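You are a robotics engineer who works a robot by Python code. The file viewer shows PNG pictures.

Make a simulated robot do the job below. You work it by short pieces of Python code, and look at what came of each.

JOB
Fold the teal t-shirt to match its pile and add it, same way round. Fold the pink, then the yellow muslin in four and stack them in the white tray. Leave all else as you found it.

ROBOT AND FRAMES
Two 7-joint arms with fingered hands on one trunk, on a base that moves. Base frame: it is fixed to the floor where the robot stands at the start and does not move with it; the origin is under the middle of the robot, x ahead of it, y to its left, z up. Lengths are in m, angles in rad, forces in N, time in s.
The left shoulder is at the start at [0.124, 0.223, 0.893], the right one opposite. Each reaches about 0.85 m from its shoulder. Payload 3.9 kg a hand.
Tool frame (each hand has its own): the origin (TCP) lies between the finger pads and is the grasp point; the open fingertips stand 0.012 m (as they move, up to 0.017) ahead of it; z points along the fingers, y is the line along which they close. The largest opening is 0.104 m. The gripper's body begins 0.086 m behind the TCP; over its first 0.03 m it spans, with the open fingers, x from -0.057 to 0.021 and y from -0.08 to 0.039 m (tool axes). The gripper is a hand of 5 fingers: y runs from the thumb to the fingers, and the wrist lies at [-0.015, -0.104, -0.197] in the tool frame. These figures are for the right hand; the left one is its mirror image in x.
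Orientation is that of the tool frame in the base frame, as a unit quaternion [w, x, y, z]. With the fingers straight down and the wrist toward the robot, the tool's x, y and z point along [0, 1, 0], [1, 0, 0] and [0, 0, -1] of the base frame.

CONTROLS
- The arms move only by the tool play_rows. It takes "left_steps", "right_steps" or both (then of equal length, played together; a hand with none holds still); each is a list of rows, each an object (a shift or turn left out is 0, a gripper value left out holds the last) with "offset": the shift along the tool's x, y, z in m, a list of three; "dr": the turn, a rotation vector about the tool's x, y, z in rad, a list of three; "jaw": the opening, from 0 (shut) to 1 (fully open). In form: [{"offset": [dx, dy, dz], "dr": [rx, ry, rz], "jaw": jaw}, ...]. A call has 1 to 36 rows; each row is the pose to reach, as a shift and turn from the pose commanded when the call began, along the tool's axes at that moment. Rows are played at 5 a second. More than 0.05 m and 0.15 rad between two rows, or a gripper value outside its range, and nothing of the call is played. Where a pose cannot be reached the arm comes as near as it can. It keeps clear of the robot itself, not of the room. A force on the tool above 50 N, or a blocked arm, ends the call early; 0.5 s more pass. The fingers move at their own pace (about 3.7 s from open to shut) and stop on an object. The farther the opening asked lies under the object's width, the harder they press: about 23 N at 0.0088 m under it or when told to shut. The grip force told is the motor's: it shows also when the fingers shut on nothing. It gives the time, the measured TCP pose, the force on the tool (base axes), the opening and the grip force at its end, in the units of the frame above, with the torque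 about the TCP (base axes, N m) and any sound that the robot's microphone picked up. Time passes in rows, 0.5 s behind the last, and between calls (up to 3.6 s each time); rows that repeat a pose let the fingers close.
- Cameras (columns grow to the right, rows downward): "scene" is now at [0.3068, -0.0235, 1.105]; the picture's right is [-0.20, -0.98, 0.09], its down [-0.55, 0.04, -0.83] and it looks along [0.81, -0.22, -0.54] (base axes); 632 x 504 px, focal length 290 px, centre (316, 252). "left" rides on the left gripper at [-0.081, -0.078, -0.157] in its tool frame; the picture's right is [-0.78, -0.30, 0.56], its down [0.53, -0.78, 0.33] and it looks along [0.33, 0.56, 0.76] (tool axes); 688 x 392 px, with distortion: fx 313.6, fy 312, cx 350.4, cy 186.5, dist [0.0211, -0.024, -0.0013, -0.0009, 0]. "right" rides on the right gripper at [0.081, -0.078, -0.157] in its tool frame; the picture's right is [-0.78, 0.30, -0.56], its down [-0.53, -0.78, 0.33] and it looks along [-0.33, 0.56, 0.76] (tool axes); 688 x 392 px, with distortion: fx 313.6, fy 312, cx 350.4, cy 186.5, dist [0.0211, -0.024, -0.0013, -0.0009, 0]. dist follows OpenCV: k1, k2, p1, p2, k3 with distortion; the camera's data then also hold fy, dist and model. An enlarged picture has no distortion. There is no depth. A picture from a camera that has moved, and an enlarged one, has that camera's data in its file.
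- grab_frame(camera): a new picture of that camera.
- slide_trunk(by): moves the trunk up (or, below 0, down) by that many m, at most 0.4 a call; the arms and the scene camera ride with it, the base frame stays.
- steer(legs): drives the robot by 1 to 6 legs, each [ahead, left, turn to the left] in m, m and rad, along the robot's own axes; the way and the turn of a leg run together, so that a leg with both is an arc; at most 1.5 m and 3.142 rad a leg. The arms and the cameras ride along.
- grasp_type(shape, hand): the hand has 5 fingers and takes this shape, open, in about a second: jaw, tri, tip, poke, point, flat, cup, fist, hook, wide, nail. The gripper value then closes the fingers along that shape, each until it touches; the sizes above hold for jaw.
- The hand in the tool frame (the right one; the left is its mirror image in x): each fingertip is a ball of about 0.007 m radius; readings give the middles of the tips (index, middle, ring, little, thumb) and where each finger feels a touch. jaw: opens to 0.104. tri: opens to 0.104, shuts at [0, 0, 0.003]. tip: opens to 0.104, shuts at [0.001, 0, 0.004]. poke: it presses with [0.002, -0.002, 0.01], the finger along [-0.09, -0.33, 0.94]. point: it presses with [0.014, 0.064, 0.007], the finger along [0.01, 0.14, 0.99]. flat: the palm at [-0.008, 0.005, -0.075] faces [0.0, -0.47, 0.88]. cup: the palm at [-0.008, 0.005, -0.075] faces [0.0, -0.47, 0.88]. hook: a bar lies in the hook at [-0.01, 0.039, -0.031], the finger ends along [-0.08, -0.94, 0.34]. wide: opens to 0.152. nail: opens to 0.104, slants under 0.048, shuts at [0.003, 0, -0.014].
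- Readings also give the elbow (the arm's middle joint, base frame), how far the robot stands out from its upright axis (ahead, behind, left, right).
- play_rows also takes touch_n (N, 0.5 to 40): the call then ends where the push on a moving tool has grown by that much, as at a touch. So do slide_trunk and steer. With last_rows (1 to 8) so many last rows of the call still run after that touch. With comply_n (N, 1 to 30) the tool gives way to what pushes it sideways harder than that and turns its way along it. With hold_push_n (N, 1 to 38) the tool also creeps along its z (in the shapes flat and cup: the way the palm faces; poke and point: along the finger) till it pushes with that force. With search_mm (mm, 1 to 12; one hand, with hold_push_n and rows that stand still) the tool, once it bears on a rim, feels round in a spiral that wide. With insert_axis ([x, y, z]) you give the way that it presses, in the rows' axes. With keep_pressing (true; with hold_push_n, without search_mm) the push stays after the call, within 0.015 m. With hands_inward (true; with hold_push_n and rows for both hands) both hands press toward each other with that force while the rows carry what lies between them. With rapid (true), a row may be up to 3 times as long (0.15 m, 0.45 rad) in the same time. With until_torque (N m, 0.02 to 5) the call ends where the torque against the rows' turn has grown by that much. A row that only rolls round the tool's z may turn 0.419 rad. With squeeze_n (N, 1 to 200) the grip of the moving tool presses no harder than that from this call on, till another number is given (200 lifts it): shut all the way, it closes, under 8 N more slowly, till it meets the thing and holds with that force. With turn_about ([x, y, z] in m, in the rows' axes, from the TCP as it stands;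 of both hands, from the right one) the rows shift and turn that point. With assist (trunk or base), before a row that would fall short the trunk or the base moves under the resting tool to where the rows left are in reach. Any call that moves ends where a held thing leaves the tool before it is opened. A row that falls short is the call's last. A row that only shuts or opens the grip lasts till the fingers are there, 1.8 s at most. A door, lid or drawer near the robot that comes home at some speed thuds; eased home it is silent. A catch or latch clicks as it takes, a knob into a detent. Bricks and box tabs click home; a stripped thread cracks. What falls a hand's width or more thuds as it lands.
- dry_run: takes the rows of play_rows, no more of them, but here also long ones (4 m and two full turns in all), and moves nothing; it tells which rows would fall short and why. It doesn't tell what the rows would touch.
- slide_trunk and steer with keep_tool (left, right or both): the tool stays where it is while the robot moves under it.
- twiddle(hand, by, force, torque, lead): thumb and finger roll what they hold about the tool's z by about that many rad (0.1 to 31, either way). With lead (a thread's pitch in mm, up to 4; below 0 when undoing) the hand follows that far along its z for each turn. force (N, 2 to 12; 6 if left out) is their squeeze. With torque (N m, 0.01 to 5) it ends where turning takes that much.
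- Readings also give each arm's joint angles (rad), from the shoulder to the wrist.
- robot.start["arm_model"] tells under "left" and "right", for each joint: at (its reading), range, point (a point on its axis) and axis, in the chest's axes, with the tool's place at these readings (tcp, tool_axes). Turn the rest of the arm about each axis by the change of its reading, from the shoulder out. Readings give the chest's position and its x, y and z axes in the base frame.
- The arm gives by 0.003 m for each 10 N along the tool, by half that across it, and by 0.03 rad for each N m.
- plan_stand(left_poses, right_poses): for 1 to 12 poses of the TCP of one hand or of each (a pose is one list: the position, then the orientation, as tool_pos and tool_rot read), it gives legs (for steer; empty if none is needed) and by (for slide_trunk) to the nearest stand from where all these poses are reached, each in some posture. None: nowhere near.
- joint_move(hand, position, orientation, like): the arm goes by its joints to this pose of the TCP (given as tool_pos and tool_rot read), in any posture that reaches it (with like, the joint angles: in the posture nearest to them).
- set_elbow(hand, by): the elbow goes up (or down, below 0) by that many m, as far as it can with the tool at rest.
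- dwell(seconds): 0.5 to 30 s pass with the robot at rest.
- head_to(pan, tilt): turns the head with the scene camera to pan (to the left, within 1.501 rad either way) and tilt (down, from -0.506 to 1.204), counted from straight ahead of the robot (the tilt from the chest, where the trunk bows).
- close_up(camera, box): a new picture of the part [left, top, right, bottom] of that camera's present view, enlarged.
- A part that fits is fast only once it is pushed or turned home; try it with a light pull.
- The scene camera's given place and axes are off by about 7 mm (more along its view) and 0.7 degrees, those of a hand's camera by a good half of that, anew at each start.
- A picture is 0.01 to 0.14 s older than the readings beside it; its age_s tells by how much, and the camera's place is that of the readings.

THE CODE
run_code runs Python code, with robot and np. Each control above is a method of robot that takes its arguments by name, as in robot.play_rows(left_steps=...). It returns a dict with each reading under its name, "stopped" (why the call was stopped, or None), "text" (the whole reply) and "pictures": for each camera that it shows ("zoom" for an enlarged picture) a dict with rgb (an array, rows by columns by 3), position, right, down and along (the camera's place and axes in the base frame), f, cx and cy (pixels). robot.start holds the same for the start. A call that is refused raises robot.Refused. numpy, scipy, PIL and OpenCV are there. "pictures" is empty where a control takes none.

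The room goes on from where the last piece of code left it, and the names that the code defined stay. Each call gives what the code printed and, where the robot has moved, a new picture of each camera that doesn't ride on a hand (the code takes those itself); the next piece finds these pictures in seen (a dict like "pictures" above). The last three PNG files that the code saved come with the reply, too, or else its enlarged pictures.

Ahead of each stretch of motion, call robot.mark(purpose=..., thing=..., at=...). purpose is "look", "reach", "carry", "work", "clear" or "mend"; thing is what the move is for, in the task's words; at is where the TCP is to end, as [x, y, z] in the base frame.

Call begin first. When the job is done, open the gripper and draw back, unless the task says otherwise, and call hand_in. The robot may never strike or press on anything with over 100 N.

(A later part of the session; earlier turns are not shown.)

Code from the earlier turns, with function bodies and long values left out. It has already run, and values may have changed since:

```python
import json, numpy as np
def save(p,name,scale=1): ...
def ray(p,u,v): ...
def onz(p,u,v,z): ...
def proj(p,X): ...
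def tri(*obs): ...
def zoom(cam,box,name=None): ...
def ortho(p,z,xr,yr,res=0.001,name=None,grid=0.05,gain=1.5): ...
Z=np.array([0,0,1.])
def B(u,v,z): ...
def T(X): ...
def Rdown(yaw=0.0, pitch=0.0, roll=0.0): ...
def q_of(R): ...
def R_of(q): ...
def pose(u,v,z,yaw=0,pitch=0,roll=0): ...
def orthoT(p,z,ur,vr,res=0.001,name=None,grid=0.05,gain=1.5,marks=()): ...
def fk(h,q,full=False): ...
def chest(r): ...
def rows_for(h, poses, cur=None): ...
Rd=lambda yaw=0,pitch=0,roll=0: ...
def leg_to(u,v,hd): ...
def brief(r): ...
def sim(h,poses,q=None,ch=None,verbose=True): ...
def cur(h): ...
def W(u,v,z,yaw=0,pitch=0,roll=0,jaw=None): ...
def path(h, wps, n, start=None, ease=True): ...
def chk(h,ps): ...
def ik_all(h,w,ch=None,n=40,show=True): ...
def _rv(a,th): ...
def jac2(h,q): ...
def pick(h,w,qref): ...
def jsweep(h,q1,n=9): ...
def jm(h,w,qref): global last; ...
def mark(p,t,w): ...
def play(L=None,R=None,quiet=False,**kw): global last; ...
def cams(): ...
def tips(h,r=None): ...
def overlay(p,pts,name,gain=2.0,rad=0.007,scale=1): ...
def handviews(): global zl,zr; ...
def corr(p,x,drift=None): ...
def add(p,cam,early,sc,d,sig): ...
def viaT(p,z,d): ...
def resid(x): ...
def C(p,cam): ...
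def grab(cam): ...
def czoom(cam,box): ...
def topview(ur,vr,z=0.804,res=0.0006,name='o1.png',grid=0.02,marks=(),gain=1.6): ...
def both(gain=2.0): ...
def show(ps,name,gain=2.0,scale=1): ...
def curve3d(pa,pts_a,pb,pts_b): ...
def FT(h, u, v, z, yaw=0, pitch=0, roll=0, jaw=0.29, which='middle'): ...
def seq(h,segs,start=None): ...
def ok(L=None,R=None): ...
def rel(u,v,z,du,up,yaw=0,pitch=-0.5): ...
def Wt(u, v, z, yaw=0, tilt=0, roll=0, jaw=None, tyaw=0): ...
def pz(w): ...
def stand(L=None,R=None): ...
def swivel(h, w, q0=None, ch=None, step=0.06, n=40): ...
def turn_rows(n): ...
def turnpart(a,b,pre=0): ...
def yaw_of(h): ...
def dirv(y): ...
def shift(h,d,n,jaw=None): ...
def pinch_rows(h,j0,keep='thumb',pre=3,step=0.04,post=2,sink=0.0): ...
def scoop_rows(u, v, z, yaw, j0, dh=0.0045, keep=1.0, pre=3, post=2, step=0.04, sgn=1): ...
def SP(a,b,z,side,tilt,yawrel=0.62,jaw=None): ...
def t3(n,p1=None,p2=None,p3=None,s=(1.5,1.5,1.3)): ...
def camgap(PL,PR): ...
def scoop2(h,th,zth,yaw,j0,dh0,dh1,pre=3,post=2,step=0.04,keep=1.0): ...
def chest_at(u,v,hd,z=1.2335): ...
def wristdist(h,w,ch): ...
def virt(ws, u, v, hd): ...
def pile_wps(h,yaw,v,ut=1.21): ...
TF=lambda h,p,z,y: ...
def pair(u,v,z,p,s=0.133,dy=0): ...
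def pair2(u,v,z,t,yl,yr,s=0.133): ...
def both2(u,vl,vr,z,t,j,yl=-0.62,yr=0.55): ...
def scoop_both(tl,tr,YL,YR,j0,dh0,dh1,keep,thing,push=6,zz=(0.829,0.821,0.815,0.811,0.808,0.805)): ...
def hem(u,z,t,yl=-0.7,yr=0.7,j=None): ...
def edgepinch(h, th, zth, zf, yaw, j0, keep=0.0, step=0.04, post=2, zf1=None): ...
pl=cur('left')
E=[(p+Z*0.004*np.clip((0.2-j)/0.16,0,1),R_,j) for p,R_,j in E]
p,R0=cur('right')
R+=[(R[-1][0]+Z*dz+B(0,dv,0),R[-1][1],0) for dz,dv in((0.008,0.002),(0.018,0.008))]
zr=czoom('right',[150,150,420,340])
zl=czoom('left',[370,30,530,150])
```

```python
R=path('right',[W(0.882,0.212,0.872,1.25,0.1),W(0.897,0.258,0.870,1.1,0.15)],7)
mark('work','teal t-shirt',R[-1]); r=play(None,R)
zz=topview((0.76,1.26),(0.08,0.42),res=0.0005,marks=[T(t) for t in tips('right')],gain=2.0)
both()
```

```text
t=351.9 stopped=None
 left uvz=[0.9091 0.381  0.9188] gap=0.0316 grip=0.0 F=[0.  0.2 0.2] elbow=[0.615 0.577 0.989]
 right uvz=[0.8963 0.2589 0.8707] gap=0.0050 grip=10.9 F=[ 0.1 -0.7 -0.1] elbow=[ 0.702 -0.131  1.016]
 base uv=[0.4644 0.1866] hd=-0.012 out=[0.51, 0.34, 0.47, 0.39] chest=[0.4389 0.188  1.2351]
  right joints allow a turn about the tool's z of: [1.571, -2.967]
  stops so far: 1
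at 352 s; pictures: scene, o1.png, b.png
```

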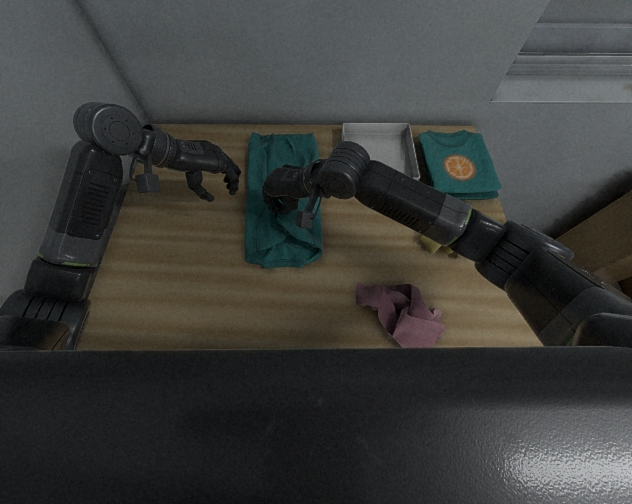

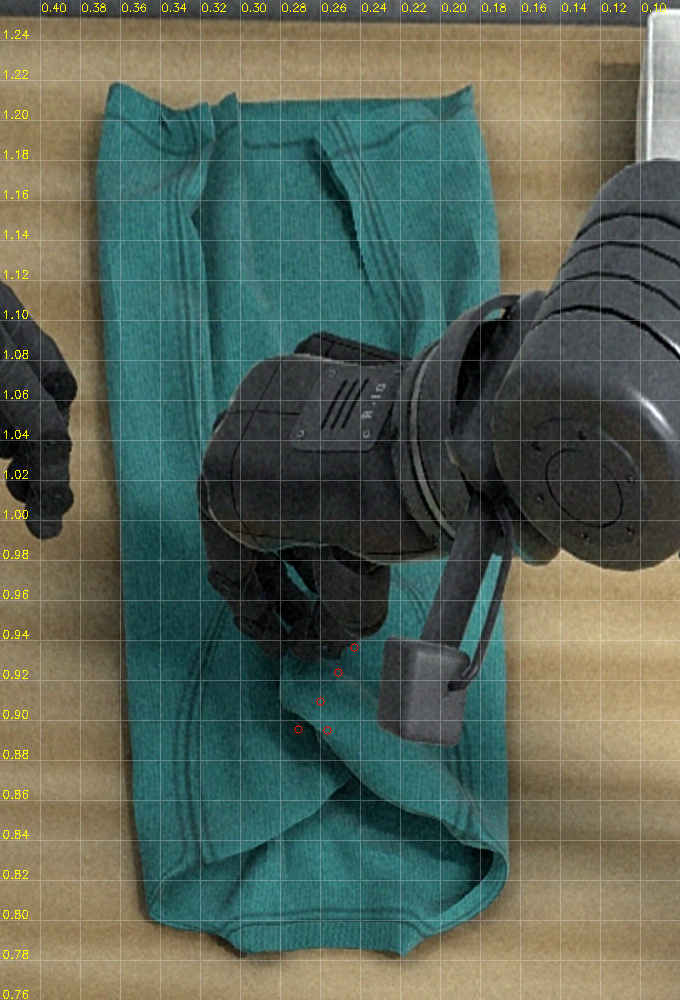

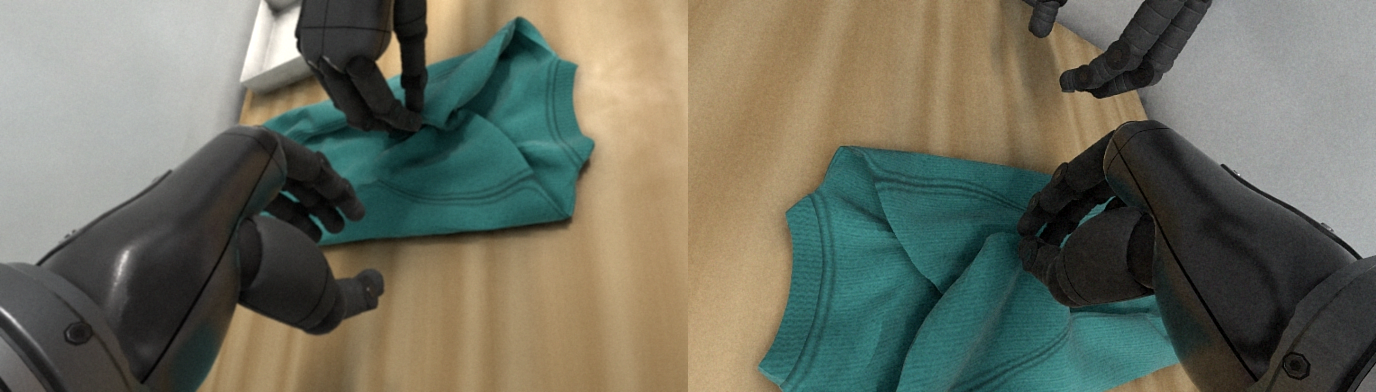

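```python
L=path('left',[W(0.86,0.42,0.915,-0.9,0.05,jaw=0.35),W(0.80,0.41,0.90,-0.66,0.1,jaw=0.4)],7)
pr=cur('right'); R=[(pr[0],pr[1],None)]*2+path('right',[W(0.900,0.283,0.858,1.05,0.1),W(0.901,0.299,0.836,1.05,0.0)],5)
print(chk('left',L),ok(L,R),camgap(L,R)); o=sim('left',L)
```

```text
(np.float64(0.0238), 0.095) True [[0.235 0.244 0.24  0.218 0.199 0.19  0.188]
 [0.141 0.155 0.163 0.159 0.157 0.16  0.163]]
left maxerr 0.0000 elbow max v 0.609 min z 0.963 wrist max v 0.519 end elbow [0.452 0.596 0.963] q [-0.16  0.59  0.05  2.32  0.85 -1.31 -0.23]
at 352 s; pictures: scene
```

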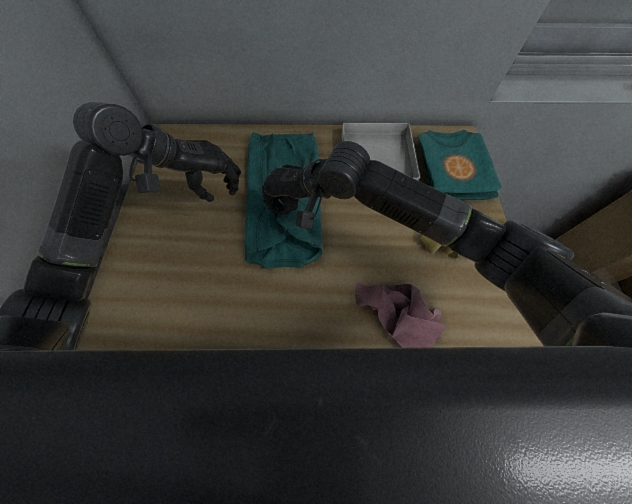

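```python
robot.mark(purpose='reach',thing='teal t-shirt',at=[float(a) for a in L[-1][0]])
r=robot.set_elbow(hand='left',by=-0.025); last=r; brief(r)
L=path('left',[W(0.86,0.415,0.91,-0.9,0.05,jaw=0.35),W(0.80,0.405,0.89,-0.66,0.1,jaw=0.4)],7)
o=sim('left',L)
if max(x[1][1] for x in o)<0.592 and ok(L,R):
    mark('work','teal t-shirt',R[-1]); r=play(L,R)
zz=topview((0.76,1.26),(0.08,0.42),res=0.0005,marks=[T(t) for t in tips('right')],gain=2.0)
both()
```

```text
t=352.8 stopped=None
 left uvz=[0.9091 0.3804 0.9187] gap=0.0316 grip=0.1 F=[-0.2  0.6  0. ] elbow=[0.616 0.539 0.967]
 right uvz=[0.8962 0.2582 0.8705] gap=0.0050 grip=11.2 F=[ 0.1 -0.7  0.1] elbow=[ 0.702 -0.131  1.016]
 base uv=[0.4644 0.1866] hd=-0.012 out=[0.51, 0.34, 0.42, 0.39] chest=[0.4389 0.1873 1.235 ]
  stops so far: 1
left maxerr 0.0000 elbow max v 0.558 min z 0.930 wrist max v 0.514 end elbow [0.449 0.531 0.93 ] q [-0.15  0.37  0.13  2.3   0.78 -1.45 -0.41]
t=355.2 stopped=None
 left uvz=[0.8004 0.4058 0.8908] gap=0.0416 grip=0.1 F=[-0.2  0.4  0.1] elbow=[0.45  0.531 0.932]
 right uvz=[0.9013 0.2988 0.8361] gap=0.0050 grip=11.0 F=[-0.  -0.6 -0.1] elbow=[ 0.719 -0.067  1.016]
 base uv=[0.4644 0.1866] hd=-0.012 out=[0.5, 0.34, 0.41, 0.32] chest=[0.4378 0.1882 1.2352]
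  left joints allow a turn about the tool's z of: [3.84, -1.047]
  right joints allow a turn about the tool's z of: [1.396, -1.396]
  stops so far: 1
at 355 s; pictures: scene, o1.png, b.png
```

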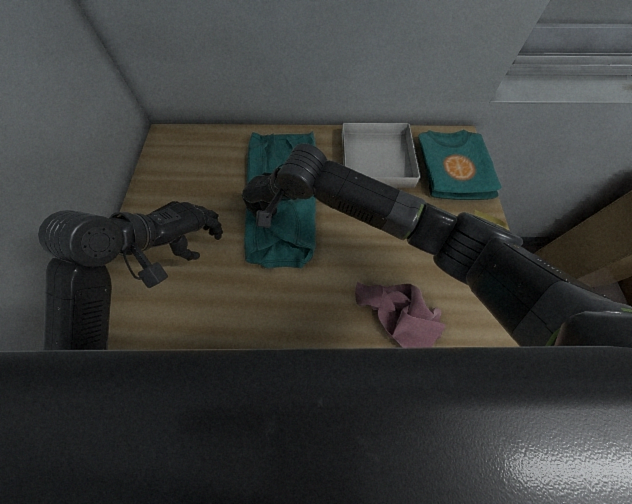

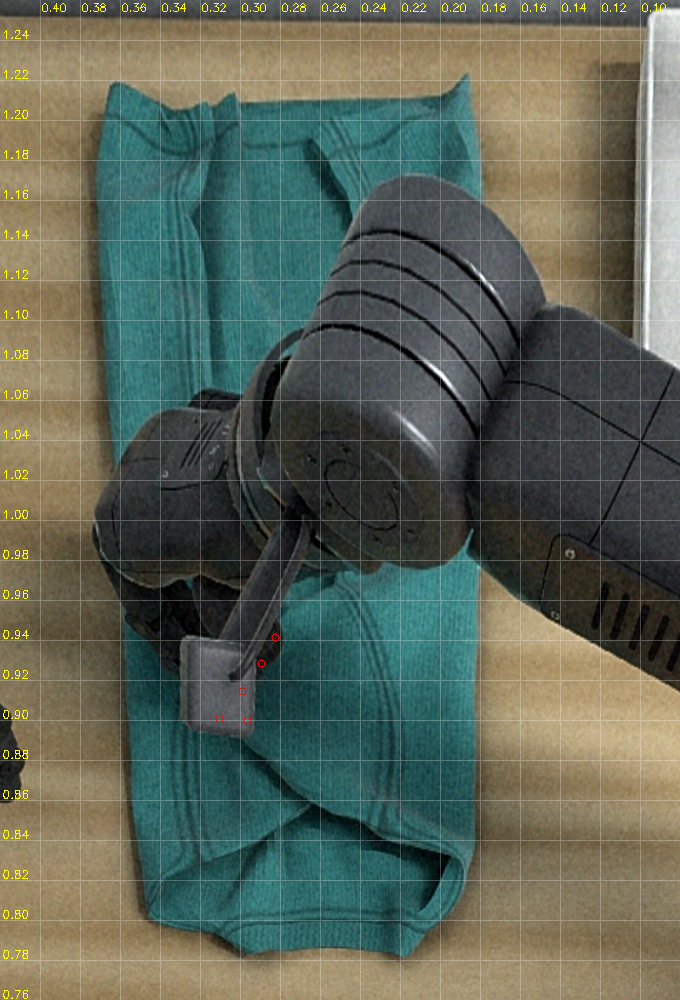

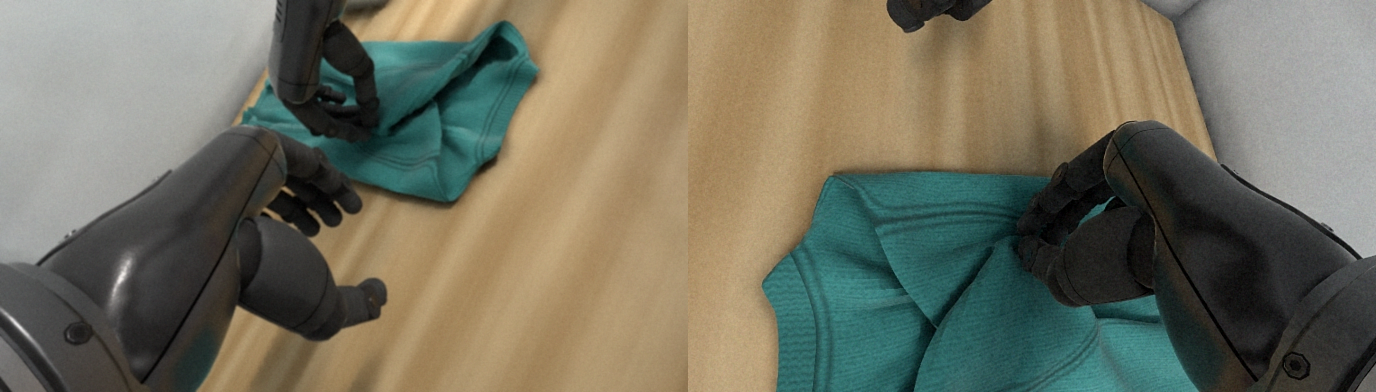

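```python
w=W(0.901,0.298,0.830,1.05,0.0)
R=[w,(w[0],w[1],0.2)]+path('right',[W(0.899,0.292,0.872,1.0,0,jaw=0.25),W(0.85,0.20,0.90,0.8,0.05,jaw=0.35),W(0.80,0.135,0.89,0.66,0.1,jaw=0.4)],9,start=w)
pl=cur('left'); print(chk('right',R),ok(None,R),camgap([(pl[0],pl[1],0)]*len(R),R)); o=sim('right',R)
mark('reach','teal t-shirt',R[-1]); r=play(None,R)
zz=topview((0.74,1.26),(0.08,0.42),res=0.0005,gain=2.0)
both()
```

```text
(np.float64(0.0464), 0.074) True [[0.184 0.184 0.179 0.175 0.175 0.186 0.208 0.226 0.24  0.252 0.26 ]
 [0.159 0.159 0.154 0.152 0.155 0.172 0.201 0.226 0.246 0.26  0.271]]
right maxerr 0.0001 elbow max v -0.065 min z 1.009 wrist max v 0.200 end elbow [ 0.61 -0.23  1.01] q [ 0.51  0.69 -1.05  2.29  0.38 -1.22  0.63]
t=359.2 stopped=None
 left uvz=[0.7996 0.4051 0.8911] gap=0.0416 grip=0.1 F=[-0.1  0.4 -0.1] elbow=[0.45  0.531 0.932]
 right uvz=[0.8007 0.1349 0.8896] gap=0.0408 grip=0.0 F=[-0.2 -0.4  0.2] elbow=[ 0.611 -0.231  1.008]
 base uv=[0.4644 0.1866] hd=-0.012 out=[0.4, 0.34, 0.41, 0.49] chest=[0.4369 0.1872 1.2353]
  right joints allow a turn about the tool's z of: [1.396, -4.189]
  stops so far: 1
at 359 s; pictures: scene, o1.png, b.png
```

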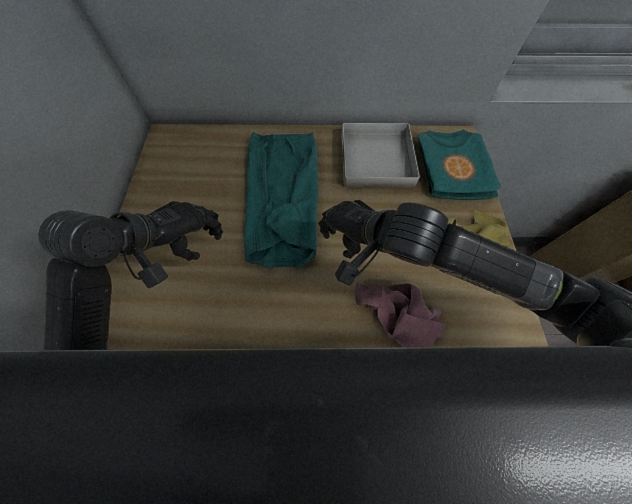

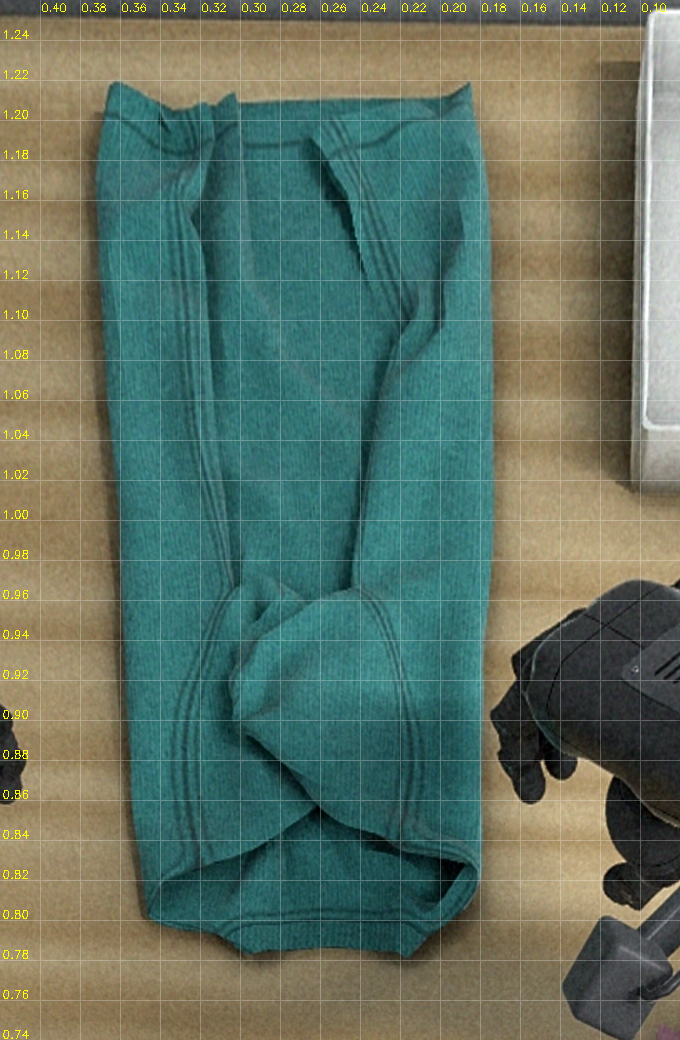

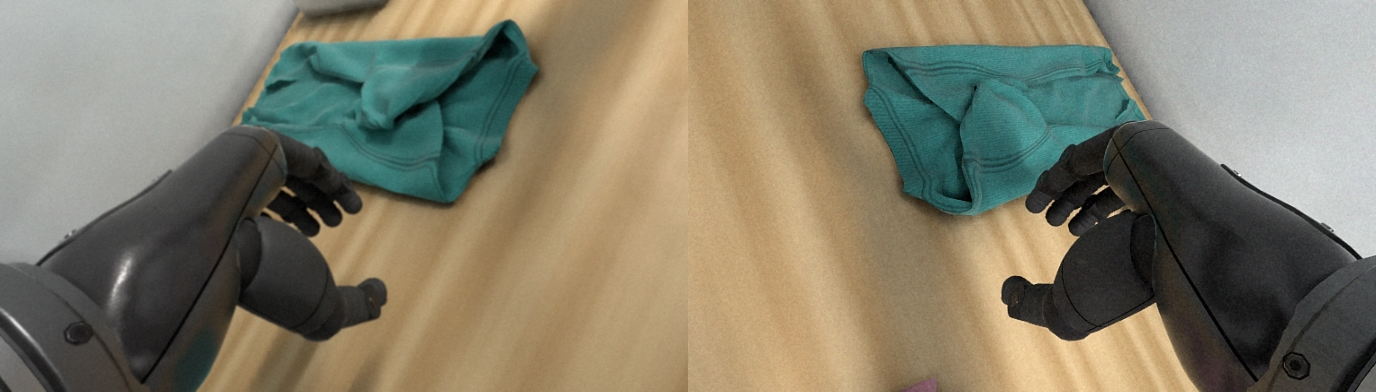

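```python
YB=1.15
wl=FT('left',1.105,0.355,0.848,yaw=-YB,pitch=-0.2,jaw=0.3); wr=FT('right',1.085,0.187,0.848,yaw=YB,pitch=-0.2,jaw=0.3)
L=path('left',[W(0.95,0.39,0.89,-0.9,0,jaw=0.3),wl],10); R=path('right',[W(0.95,0.15,0.89,0.9,0,jaw=0.3),wr],10)
print(chk('left',L),chk('right',R),ok(L,R),camgap(L,R)); o=sim('left',L); o=sim('right',R)
print(T(wl[0]),T(wr[0]))
```

```text
(np.float64(0.0426), 0.094) (np.float64(0.0396), 0.091) True [[0.261 0.263 0.266 0.268 0.268 0.258 0.247 0.236 0.228 0.221]
 [0.268 0.265 0.26  0.253 0.243 0.231 0.22  0.211 0.205 0.199]]
left maxerr 0.0002 elbow max v 0.537 min z 0.930 wrist max v 0.492 end elbow [0.773 0.445 1.1  ] q [ 1.09  0.13 -0.38  0.48  0.8  -1.34 -1.14]
right maxerr 0.0003 elbow max v -0.010 min z 1.013 wrist max v 0.108 end elbow [ 0.78 -0.01  1.12] q [ 1.19 -0.03 -1.1   0.49  1.29 -1.11 -0.78]
[1.0865 0.3701 0.8564] [1.0665 0.1719 0.8564]
at 359 s; pictures: scene
```

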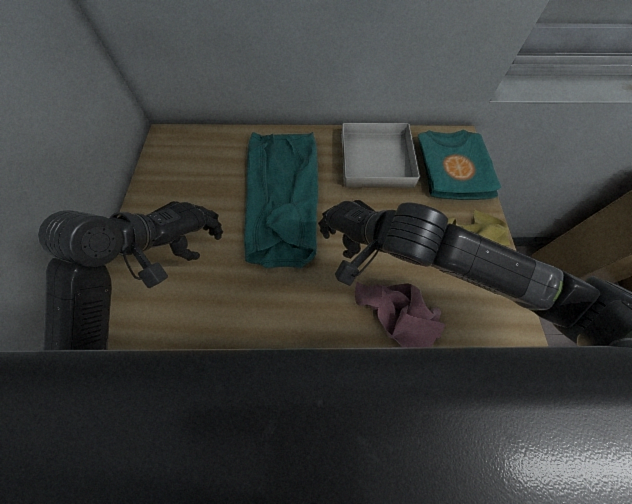

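```python
YB=0.95; PB=-0.12
def bl(v,z): return FT('left',1.095,v,z,yaw=-YB,pitch=PB,jaw=0.35)
def br(v,z): return FT('right',1.085,v,z,yaw=YB,pitch=PB,jaw=0.35)
L=path('left',[W(0.95,0.39,0.885,-0.85,0,jaw=0.35),bl(0.353,0.842)],10); R=path('right',[W(0.95,0.15,0.885,0.85,0,jaw=0.35),br(0.188,0.842)],10)
L2=[bl(0.353,0.8135),bl(0.333,0.8135)]; R2=[br(0.188,0.8135),br(0.22,0.8135)]
print(ok(L+L2,R+R2),camgap(L+L2,R+R2)[:,-3:]); o=sim('left',L+L2); o=sim('right',R+R2)
```

```text
True [[0.198 0.198 0.146]
 [0.193 0.193 0.141]]
left maxerr 0.0000 elbow max v 0.535 min z 0.930 wrist max v 0.491 end elbow [0.736 0.45  1.039] q [ 0.87  0.14 -0.32  0.77  0.73 -1.25 -0.89]
right maxerr 0.0001 elbow max v -0.008 min z 1.013 wrist max v 0.132 end elbow [ 0.766 -0.008  1.089] q [ 1.08 -0.03 -1.09  0.59  1.15 -0.93 -0.5 ]
at 359 s; pictures: scene
```

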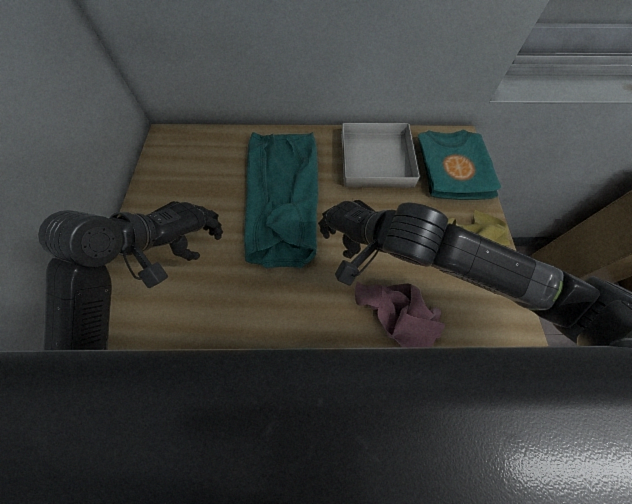

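```python
mark('reach','teal t-shirt',R[-1]); r=play(L,R); print(T(tips('left')),T(tips('right')))
zz=topview((0.90,1.26),(0.08,0.46),res=0.0005,gain=2.0)
both()
```

```text
t=362.5 stopped=None
 left uvz=[1.0733 0.3663 0.8485] gap=0.0364 grip=0.0 F=[-0.2  0.1  0. ] elbow=[0.735 0.466 1.038]
 right uvz=[1.062  0.1738 0.8496] gap=0.0364 grip=0.0 F=[ 0.1  0.  -0.1] elbow=[ 0.766 -0.06   1.083]
 base uv=[0.4644 0.1866] hd=-0.012 out=[0.68, 0.33, 0.34, 0.32] chest=[0.4406 0.1875 1.235 ]
  left joints allow a turn about the tool's z of: [0.349, -2.269]
  right joints allow a turn about the tool's z of: [1.745, -0.349]
  stops so far: 1
[[1.0823 0.3427 0.8409]
 [1.0975 0.3521 0.8417]
 [1.1112 0.3609 0.8454]
 [1.1245 0.3669 0.8574]
 [1.0585 0.3876 0.8487]] [[1.071  0.1967 0.8422]
 [1.0855 0.1869 0.8427]
 [1.0996 0.1782 0.8456]
 [1.1146 0.1726 0.8581]
 [1.047  0.1525 0.8499]]
at 362 s; pictures: scene, o1.png, b.png
```

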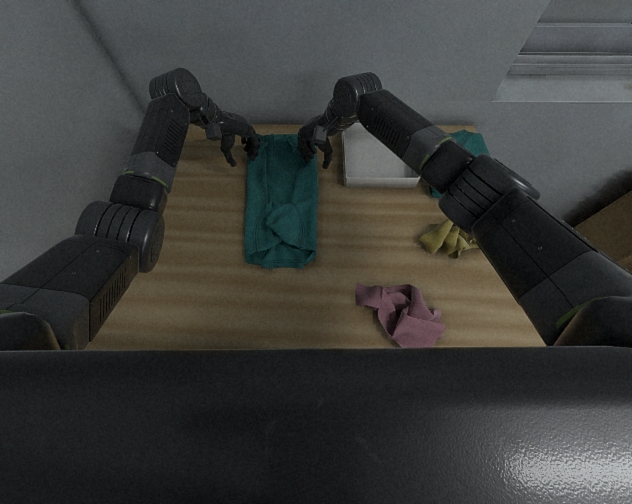

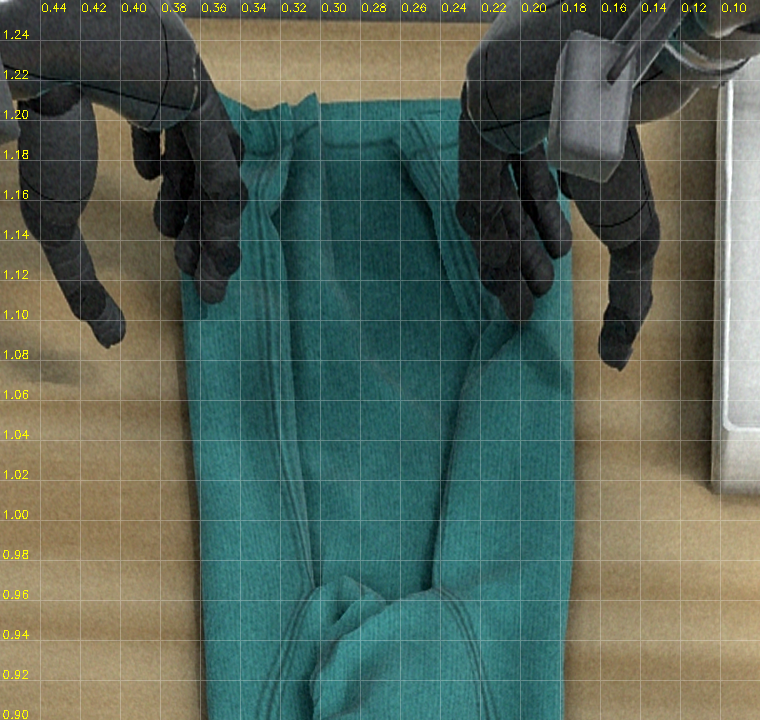

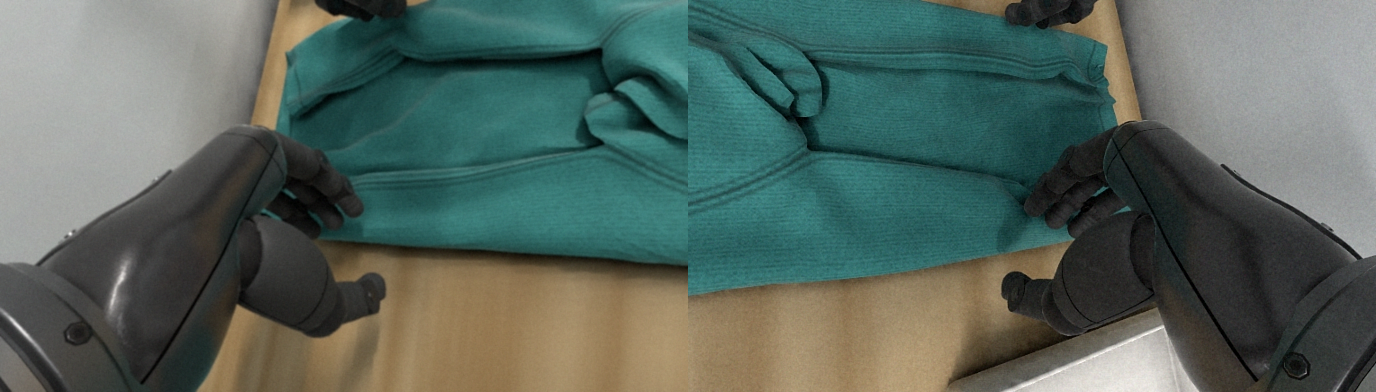

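```python
L=[bl(0.354,0.828),bl(0.354,0.818),bl(0.353,0.8148)]+[bl(0.353-0.020*k/4,0.8148) for k in range(1,5)]
R=[br(0.187,0.828),br(0.187,0.818),br(0.188,0.8135)]+[br(0.188+0.030*k/4,0.8135) for k in range(1,5)]
mark('work','teal t-shirt',R[-1]); r=play(L,R); print(T(tips('left'))[:2],T(tips('right'))[:2])
zz=topview((0.76,1.26),(0.08,0.46),res=0.0005,gain=2.0)
both()
```

```text
t=365.0 stopped=None
 left uvz=[1.0717 0.3478 0.8218] gap=0.0364 grip=0.0 F=[-0.1  0.2  0.3] elbow=[0.734 0.453 1.034]
 right uvz=[1.0624 0.2045 0.8203] gap=0.0358 grip=0.2 F=[-0.2 -1.1  1.3] elbow=[ 0.766 -0.018  1.082]
 base uv=[0.4644 0.1866] hd=-0.012 out=[0.68, 0.33, 0.33, 0.29] chest=[0.4404 0.1876 1.235 ]
  left joints allow a turn about the tool's z of: [0.349, -2.094]
  right joints allow a turn about the tool's z of: [1.396, -0.175]
  stops so far: 1
[[1.0809 0.3243 0.8141]
 [1.096  0.3339 0.8148]] [[1.0709 0.2293 0.8131]
 [1.0858 0.2177 0.8133]]
at 365 s; pictures: scene, o1.png, b.png
```

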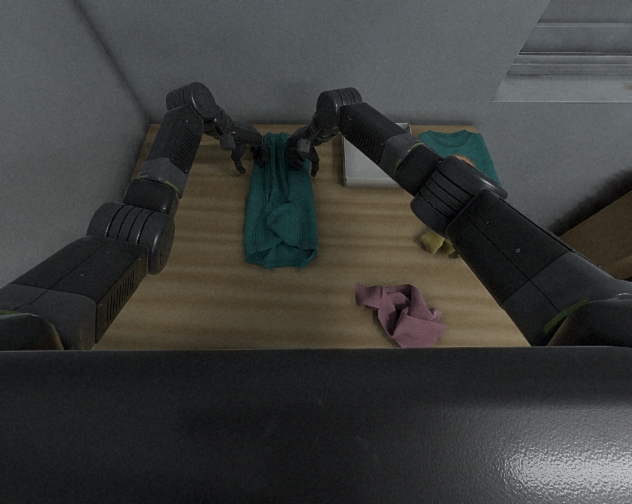

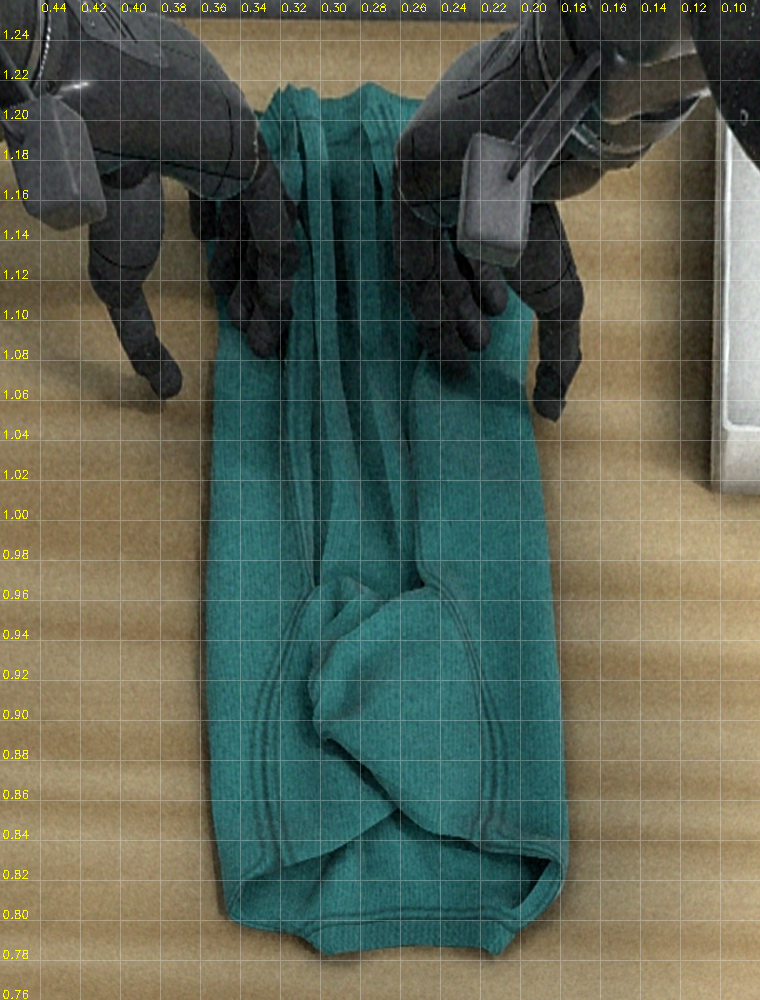

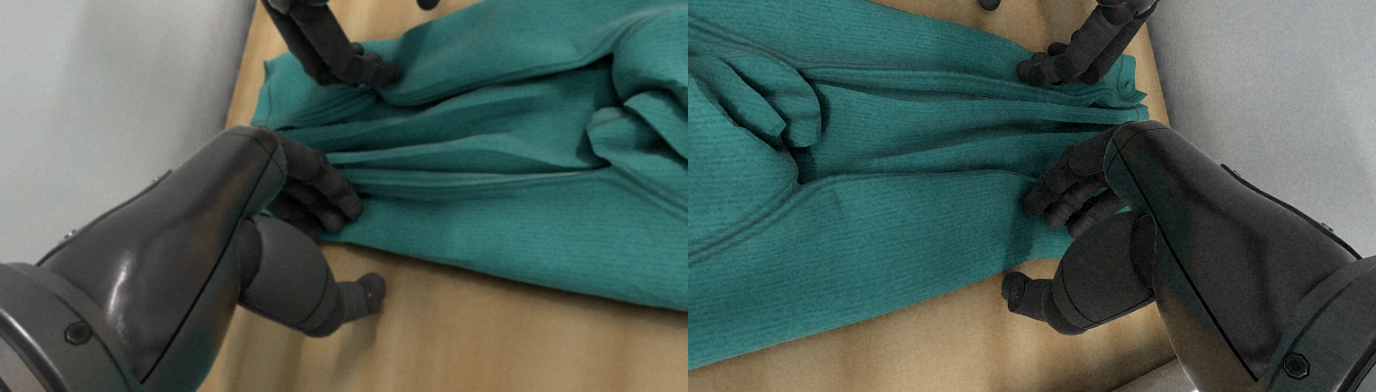

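```python
L=[bl(0.333+0.010*k/3,0.8148) for k in range(1,4)]+[bl(0.344,0.83)]
R=[br(0.218-0.016*k/3,0.8135) for k in range(1,4)]+[br(0.201,0.83)]
L+=path('left',[bl(0.35,0.865),W(0.95,0.385,0.89,-0.8,0.05,jaw=0.4),W(0.81,0.37,0.875,-0.64,0.2,jaw=0.42)],11,start=L[-1])
R+=path('right',[br(0.195,0.865),W(0.95,0.15,0.89,0.8,0.05,jaw=0.4),W(0.81,0.15,0.875,0.64,0.2,jaw=0.42)],11,start=R[-1])
print(chk('left',L),chk('right',R),ok(L,R),camgap(L,R).min(1)); o=sim('left',L); o=sim('right',R)
mark('mend','teal t-shirt',R[2]); r=play(L,R)
zz=topview((0.74,1.26),(0.08,0.46),res=0.0005,gain=2.0)
both()
```

```text
(np.float64(0.0493), 0.071) (np.float64(0.0481), 0.073) True [0.157 0.151]
left maxerr 0.0002 elbow max v 0.527 min z 0.925 wrist max v 0.478 end elbow [0.432 0.513 0.925] q [-0.21  0.31  0.05  2.29  0.7  -1.27 -0.41]
right maxerr 0.0002 elbow max v -0.019 min z 0.991 wrist max v 0.125 end elbow [ 0.592 -0.222  0.991] q [ 0.41  0.66 -1.04  2.25  0.22 -1.1   0.64]
t=369.4 stopped=None
 left uvz=[0.81   0.3697 0.8742] gap=0.0432 grip=0.0 F=[-0.3  0.3  0.1] elbow=[0.43  0.504 0.925]
 right uvz=[0.8096 0.15   0.8752] gap=0.0418 grip=0.1 F=[-0.2 -0.3  0.1] elbow=[ 0.597 -0.225  0.996]
 base uv=[0.4644 0.1866] hd=-0.012 out=[0.41, 0.34, 0.38, 0.49] chest=[0.4369 0.187  1.2354]
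  left joints allow a turn about the tool's z of: [4.538, -0.698]
  right joints allow a turn about the tool's z of: [1.571, -5.061]
  stops so far: 1
at 369 s; pictures: scene, o1.png, b.png
```

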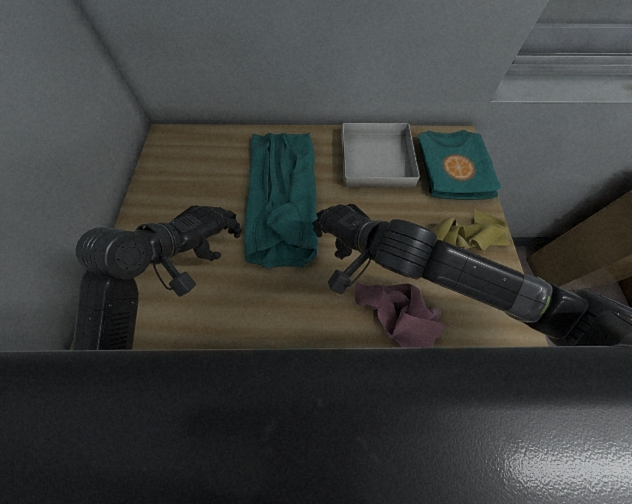

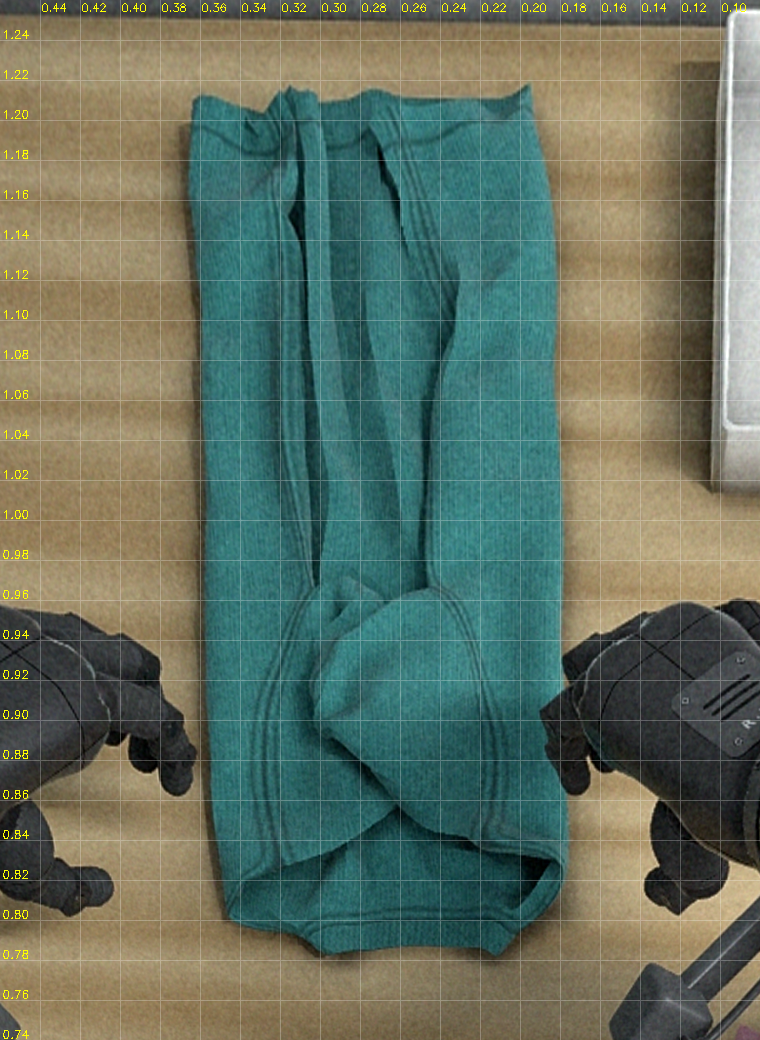

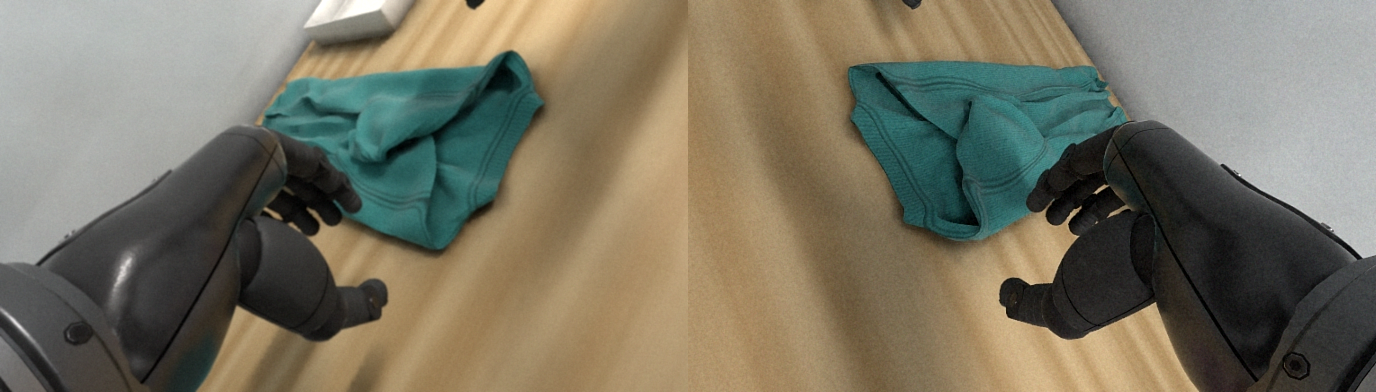

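```python
def scoop3(h,th,yaw,j0=0.42,dh0=0.014,dh1=0.009,keep=0.7,zth=0.8095,rise=0.004,post=2):
    S=scoop2(h,np.array(th),zth,yaw,j0,dh0,dh1,pre=1,post=post,keep=keep)
    return [(p+Z*rise*np.clip((0.16-j)/0.12,0,1),R_,j) for p,R_,j in S]
def handbox(h,w,jaw=None):
    s=1 if h=='right' else -1; j=w[2] if jaw is None else jaw; j=0 if j is None else j
    ymax=0.045+0.029*j
    P=[[s*x,y,z] for x in(-0.058,0.024) for y,z in((ymax,-0.03),(ymax,-0.08),(0.03,-0.129),(-0.068,-0.129))]+[[s*0.081,-0.078,-0.157],[-s*0.015,-0.104,-0.197]]
    return T(np.array(w[0])+np.array(P)@w[1].T)
YS=0.62
SL=scoop3('left',(0.789,0.354),-YS); SR=scoop3('right',(0.792,0.174),YS)
print(T(SL[-1][0]),T(SR[-1][0]),camgap(SL,SR).min(1))
AL=path('left',[(SL[0][0]+Z*0.028,SL[0][1],0.42),(SL[0][0]+Z*0.003,SL[0][1],0.42)],6); AR=path('right',[(SR[0][0]+Z*0.028,SR[0][1],0.42),(SR[0][0]+Z*0.003,SR[0][1],0.42)],6)
print(ok(AL+SL,AR+SR)); o=sim('left',AL+SL)
for h,y,v in(('left',-YS,0.345),('right',YS,0.2)):
    print(handbox(h,Wt(1.13,v,0.85,y,-0.33)).max(0))
```

```text
[0.8228 0.3299 0.8209] [0.8258 0.1981 0.8209] [0.15  0.132]
True
left maxerr 0.0003 elbow max v 0.499 min z 0.919 wrist max v 0.458 end elbow [0.381 0.489 0.93 ] q [-0.36  0.24 -0.03  2.07  0.9  -0.72 -0.76]
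[1.2268 0.4317 1.061 ]
[1.2268 0.2457 1.061 ]
at 369 s; pictures: scene
```

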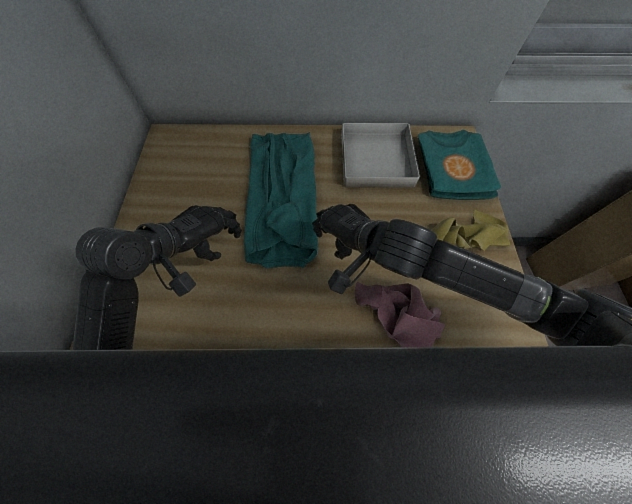

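```python
mark('reach','teal t-shirt',SR[0]); r=play(AL,AR,quiet=True)
L=SL+[(SL[-1][0]+Z*dz+B(-du,dv,0),SL[-1][1],0) for dz,du,dv in((0.008,0.003,0.001),(0.02,0.01,0.003))]
R=SR+[(SR[-1][0]+Z*dz+B(-du,-dv,0),SR[-1][1],0) for dz,du,dv in((0.008,0.003,0.001),(0.02,0.01,0.003))]
mark('work','teal t-shirt',R[-1]); r=play(L,R,squeeze_n=14)
zz=topview((0.74,1.26),(0.08,0.46),res=0.0005,gain=2.0)
both()
```

```text
t=374.3 stopped=None
 left uvz=[0.8129 0.3332 0.841 ] gap=0.0046 grip=13.9 F=[-0.   0.6 -0.2] elbow=[0.376 0.512 0.941]
 right uvz=[0.8154 0.1946 0.8408] gap=0.0084 grip=14.4 F=[ 0.  -0.1 -0.5] elbow=[ 0.539 -0.195  0.955]
 base uv=[0.4644 0.1866] hd=-0.012 out=[0.39, 0.34, 0.39, 0.46] chest=[0.4359 0.1871 1.2352]
  left joints allow a turn about the tool's z of: [4.887, -0.524]
  right joints allow a turn about the tool's z of: [0.873, -1.745]
  stops so far: 1
at 374 s; pictures: scene, o1.png, b.png
```

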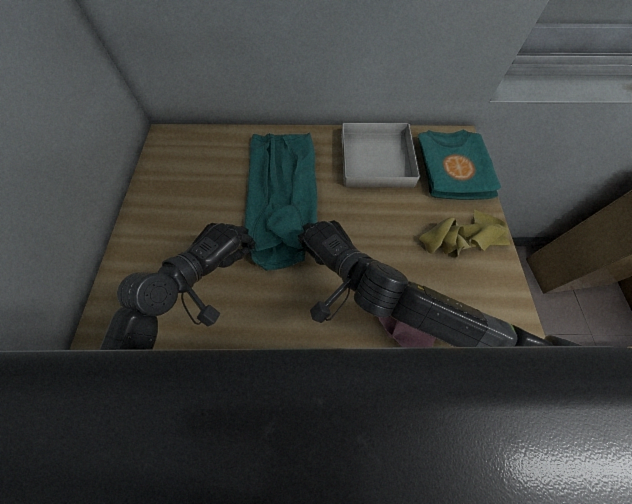

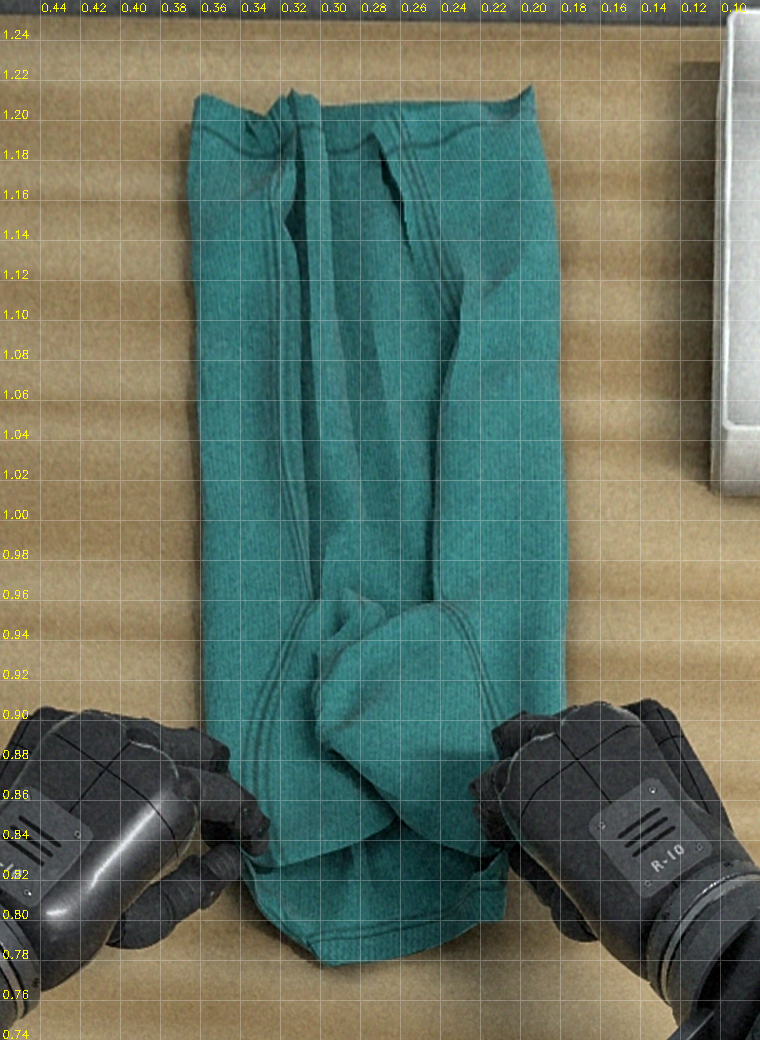

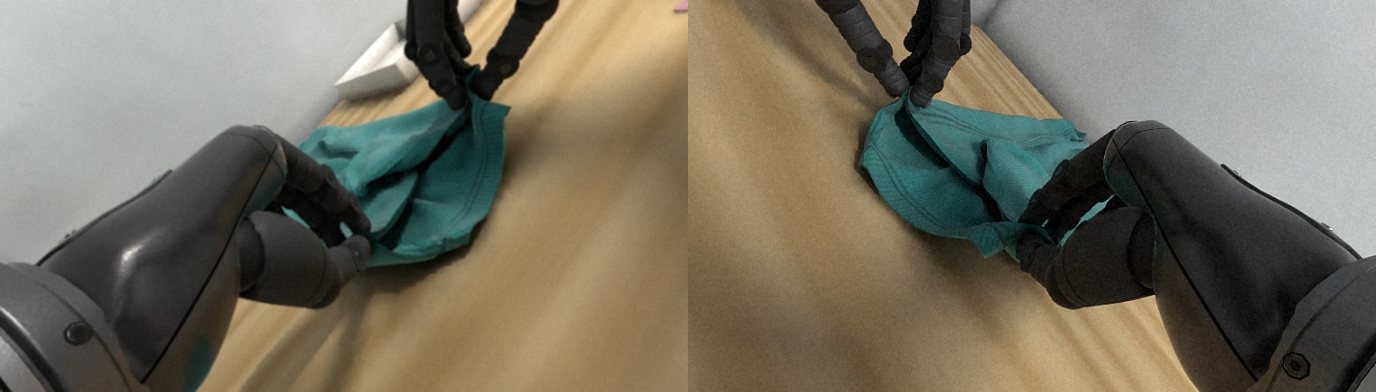

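```python
VL,VR=0.341,0.189
def arcw(h,a,r,tilt,c=0.95,dv=0):
    y=-YS if h=='left' else YS; v=(VL if h=='left' else VR)+dv
    return Wt(c-r*np.cos(a),v,0.812+r*np.sin(a),y,tilt)
def half1(h):
    s=1 if h=='left' else -1; v=VL if h=='left' else VR
    a=path(h,[W(0.752,v-0.002,0.846,-s*YS,0.45)],5)
    a+=path(h,[arcw(h,0.5,0.196,0.38),arcw(h,0.85,0.19,0.25),arcw(h,1.2,0.186,0.12,dv=0.002)],9,start=a[-1])
    return a
L=half1('left'); R=half1('right')
print(chk('left',L),chk('right',R),ok(L,R),camgap(L,R).min(1),T(L[-1][0])); o=sim('left',L); print([round(x[1][1],3) for x in o]); o=sim('right',R)
```

```text
(np.float64(0.0358), 0.085) (np.float64(0.0358), 0.085) True [0.112 0.14 ] [0.8826 0.343  0.9854]
left maxerr 0.0101 elbow max v 0.518 min z 0.912 wrist max v 0.456 end elbow [0.6   0.463 0.936] q [ 0.34  0.17 -0.07  2.23  0.5  -1.8  -0.25]
[np.float64(0.513), np.float64(0.514), np.float64(0.516), np.float64(0.517), np.float64(0.518), np.float64(0.508), np.float64(0.495), np.float64(0.48), np.float64(0.47), np.float64(0.468), np.float64(0.466), np.float64(0.464), np.float64(0.463), np.float64(0.463)]
right maxerr 0.0001 elbow max v -0.102 min z 0.945 wrist max v 0.118 end elbow [ 0.681 -0.102  0.991] q [ 0.67  0.25 -0.79  2.09  0.41 -1.62  0.39]
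at 374 s; pictures: scene
```

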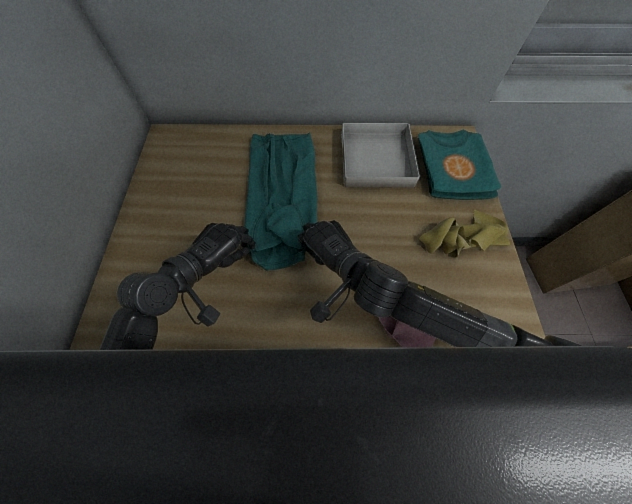

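```python
def half1(h):
    s=1 if h=='left' else -1; v=VL if h=='left' else VR
    a=path(h,[Wt(0.755,v-0.002,0.846,-s*YS,0.22)],5)
    a+=path(h,[arcw(h,0.5,0.195,0.22),arcw(h,0.85,0.19,0.2),arcw(h,1.2,0.186,0.12,dv=0.002)],9,start=a[-1])
    return a
L=half1('left'); R=half1('right')
print(chk('left',L),chk('right',R),camgap(L,R).min(1),min(handbox('left',w)[-2,0] for w in L)); o=sim('left',L); print([round(float(x[1][1]),3) for x in o])
if ok(L,R):
    mark('work','teal t-shirt',R[-1]); r=play(L,R)
zz=topview((0.74,1.26),(0.08,0.46),res=0.0005,gain=2.0)
both()
```

```text
(np.float64(0.0334), 0.098) (np.float64(0.0334), 0.098) [0.112 0.14 ] 0.6128560309800598
left maxerr 0.0000 elbow max v 0.506 min z 0.912 wrist max v 0.448 end elbow [0.6   0.468 0.937] q [ 0.34  0.18 -0.08  2.23  0.51 -1.79 -0.24]
[0.506, 0.497, 0.486, 0.478, 0.474, 0.474, 0.474, 0.475, 0.475, 0.473, 0.471, 0.469, 0.469, 0.468]
t=378.5 stopped=None
 left uvz=[0.8839 0.3442 0.9843] gap=0.0044 grip=13.7 F=[-0.2  0.1 -0.2] elbow=[0.6   0.484 0.94 ]
 right uvz=[0.8827 0.1907 0.9852] gap=0.0070 grip=14.5 F=[-0.1  0.1 -0.1] elbow=[ 0.688 -0.113  0.996]
 base uv=[0.4644 0.1866] hd=-0.012 out=[0.47, 0.34, 0.36, 0.37] chest=[0.4383 0.1874 1.2355]
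  left joints allow a turn about the tool's z of: [3.665, -1.396]
  right joints allow a turn about the tool's z of: [0.873, -3.665]
  stops so far: 1
at 379 s; pictures: scene, o1.png, b.png
```

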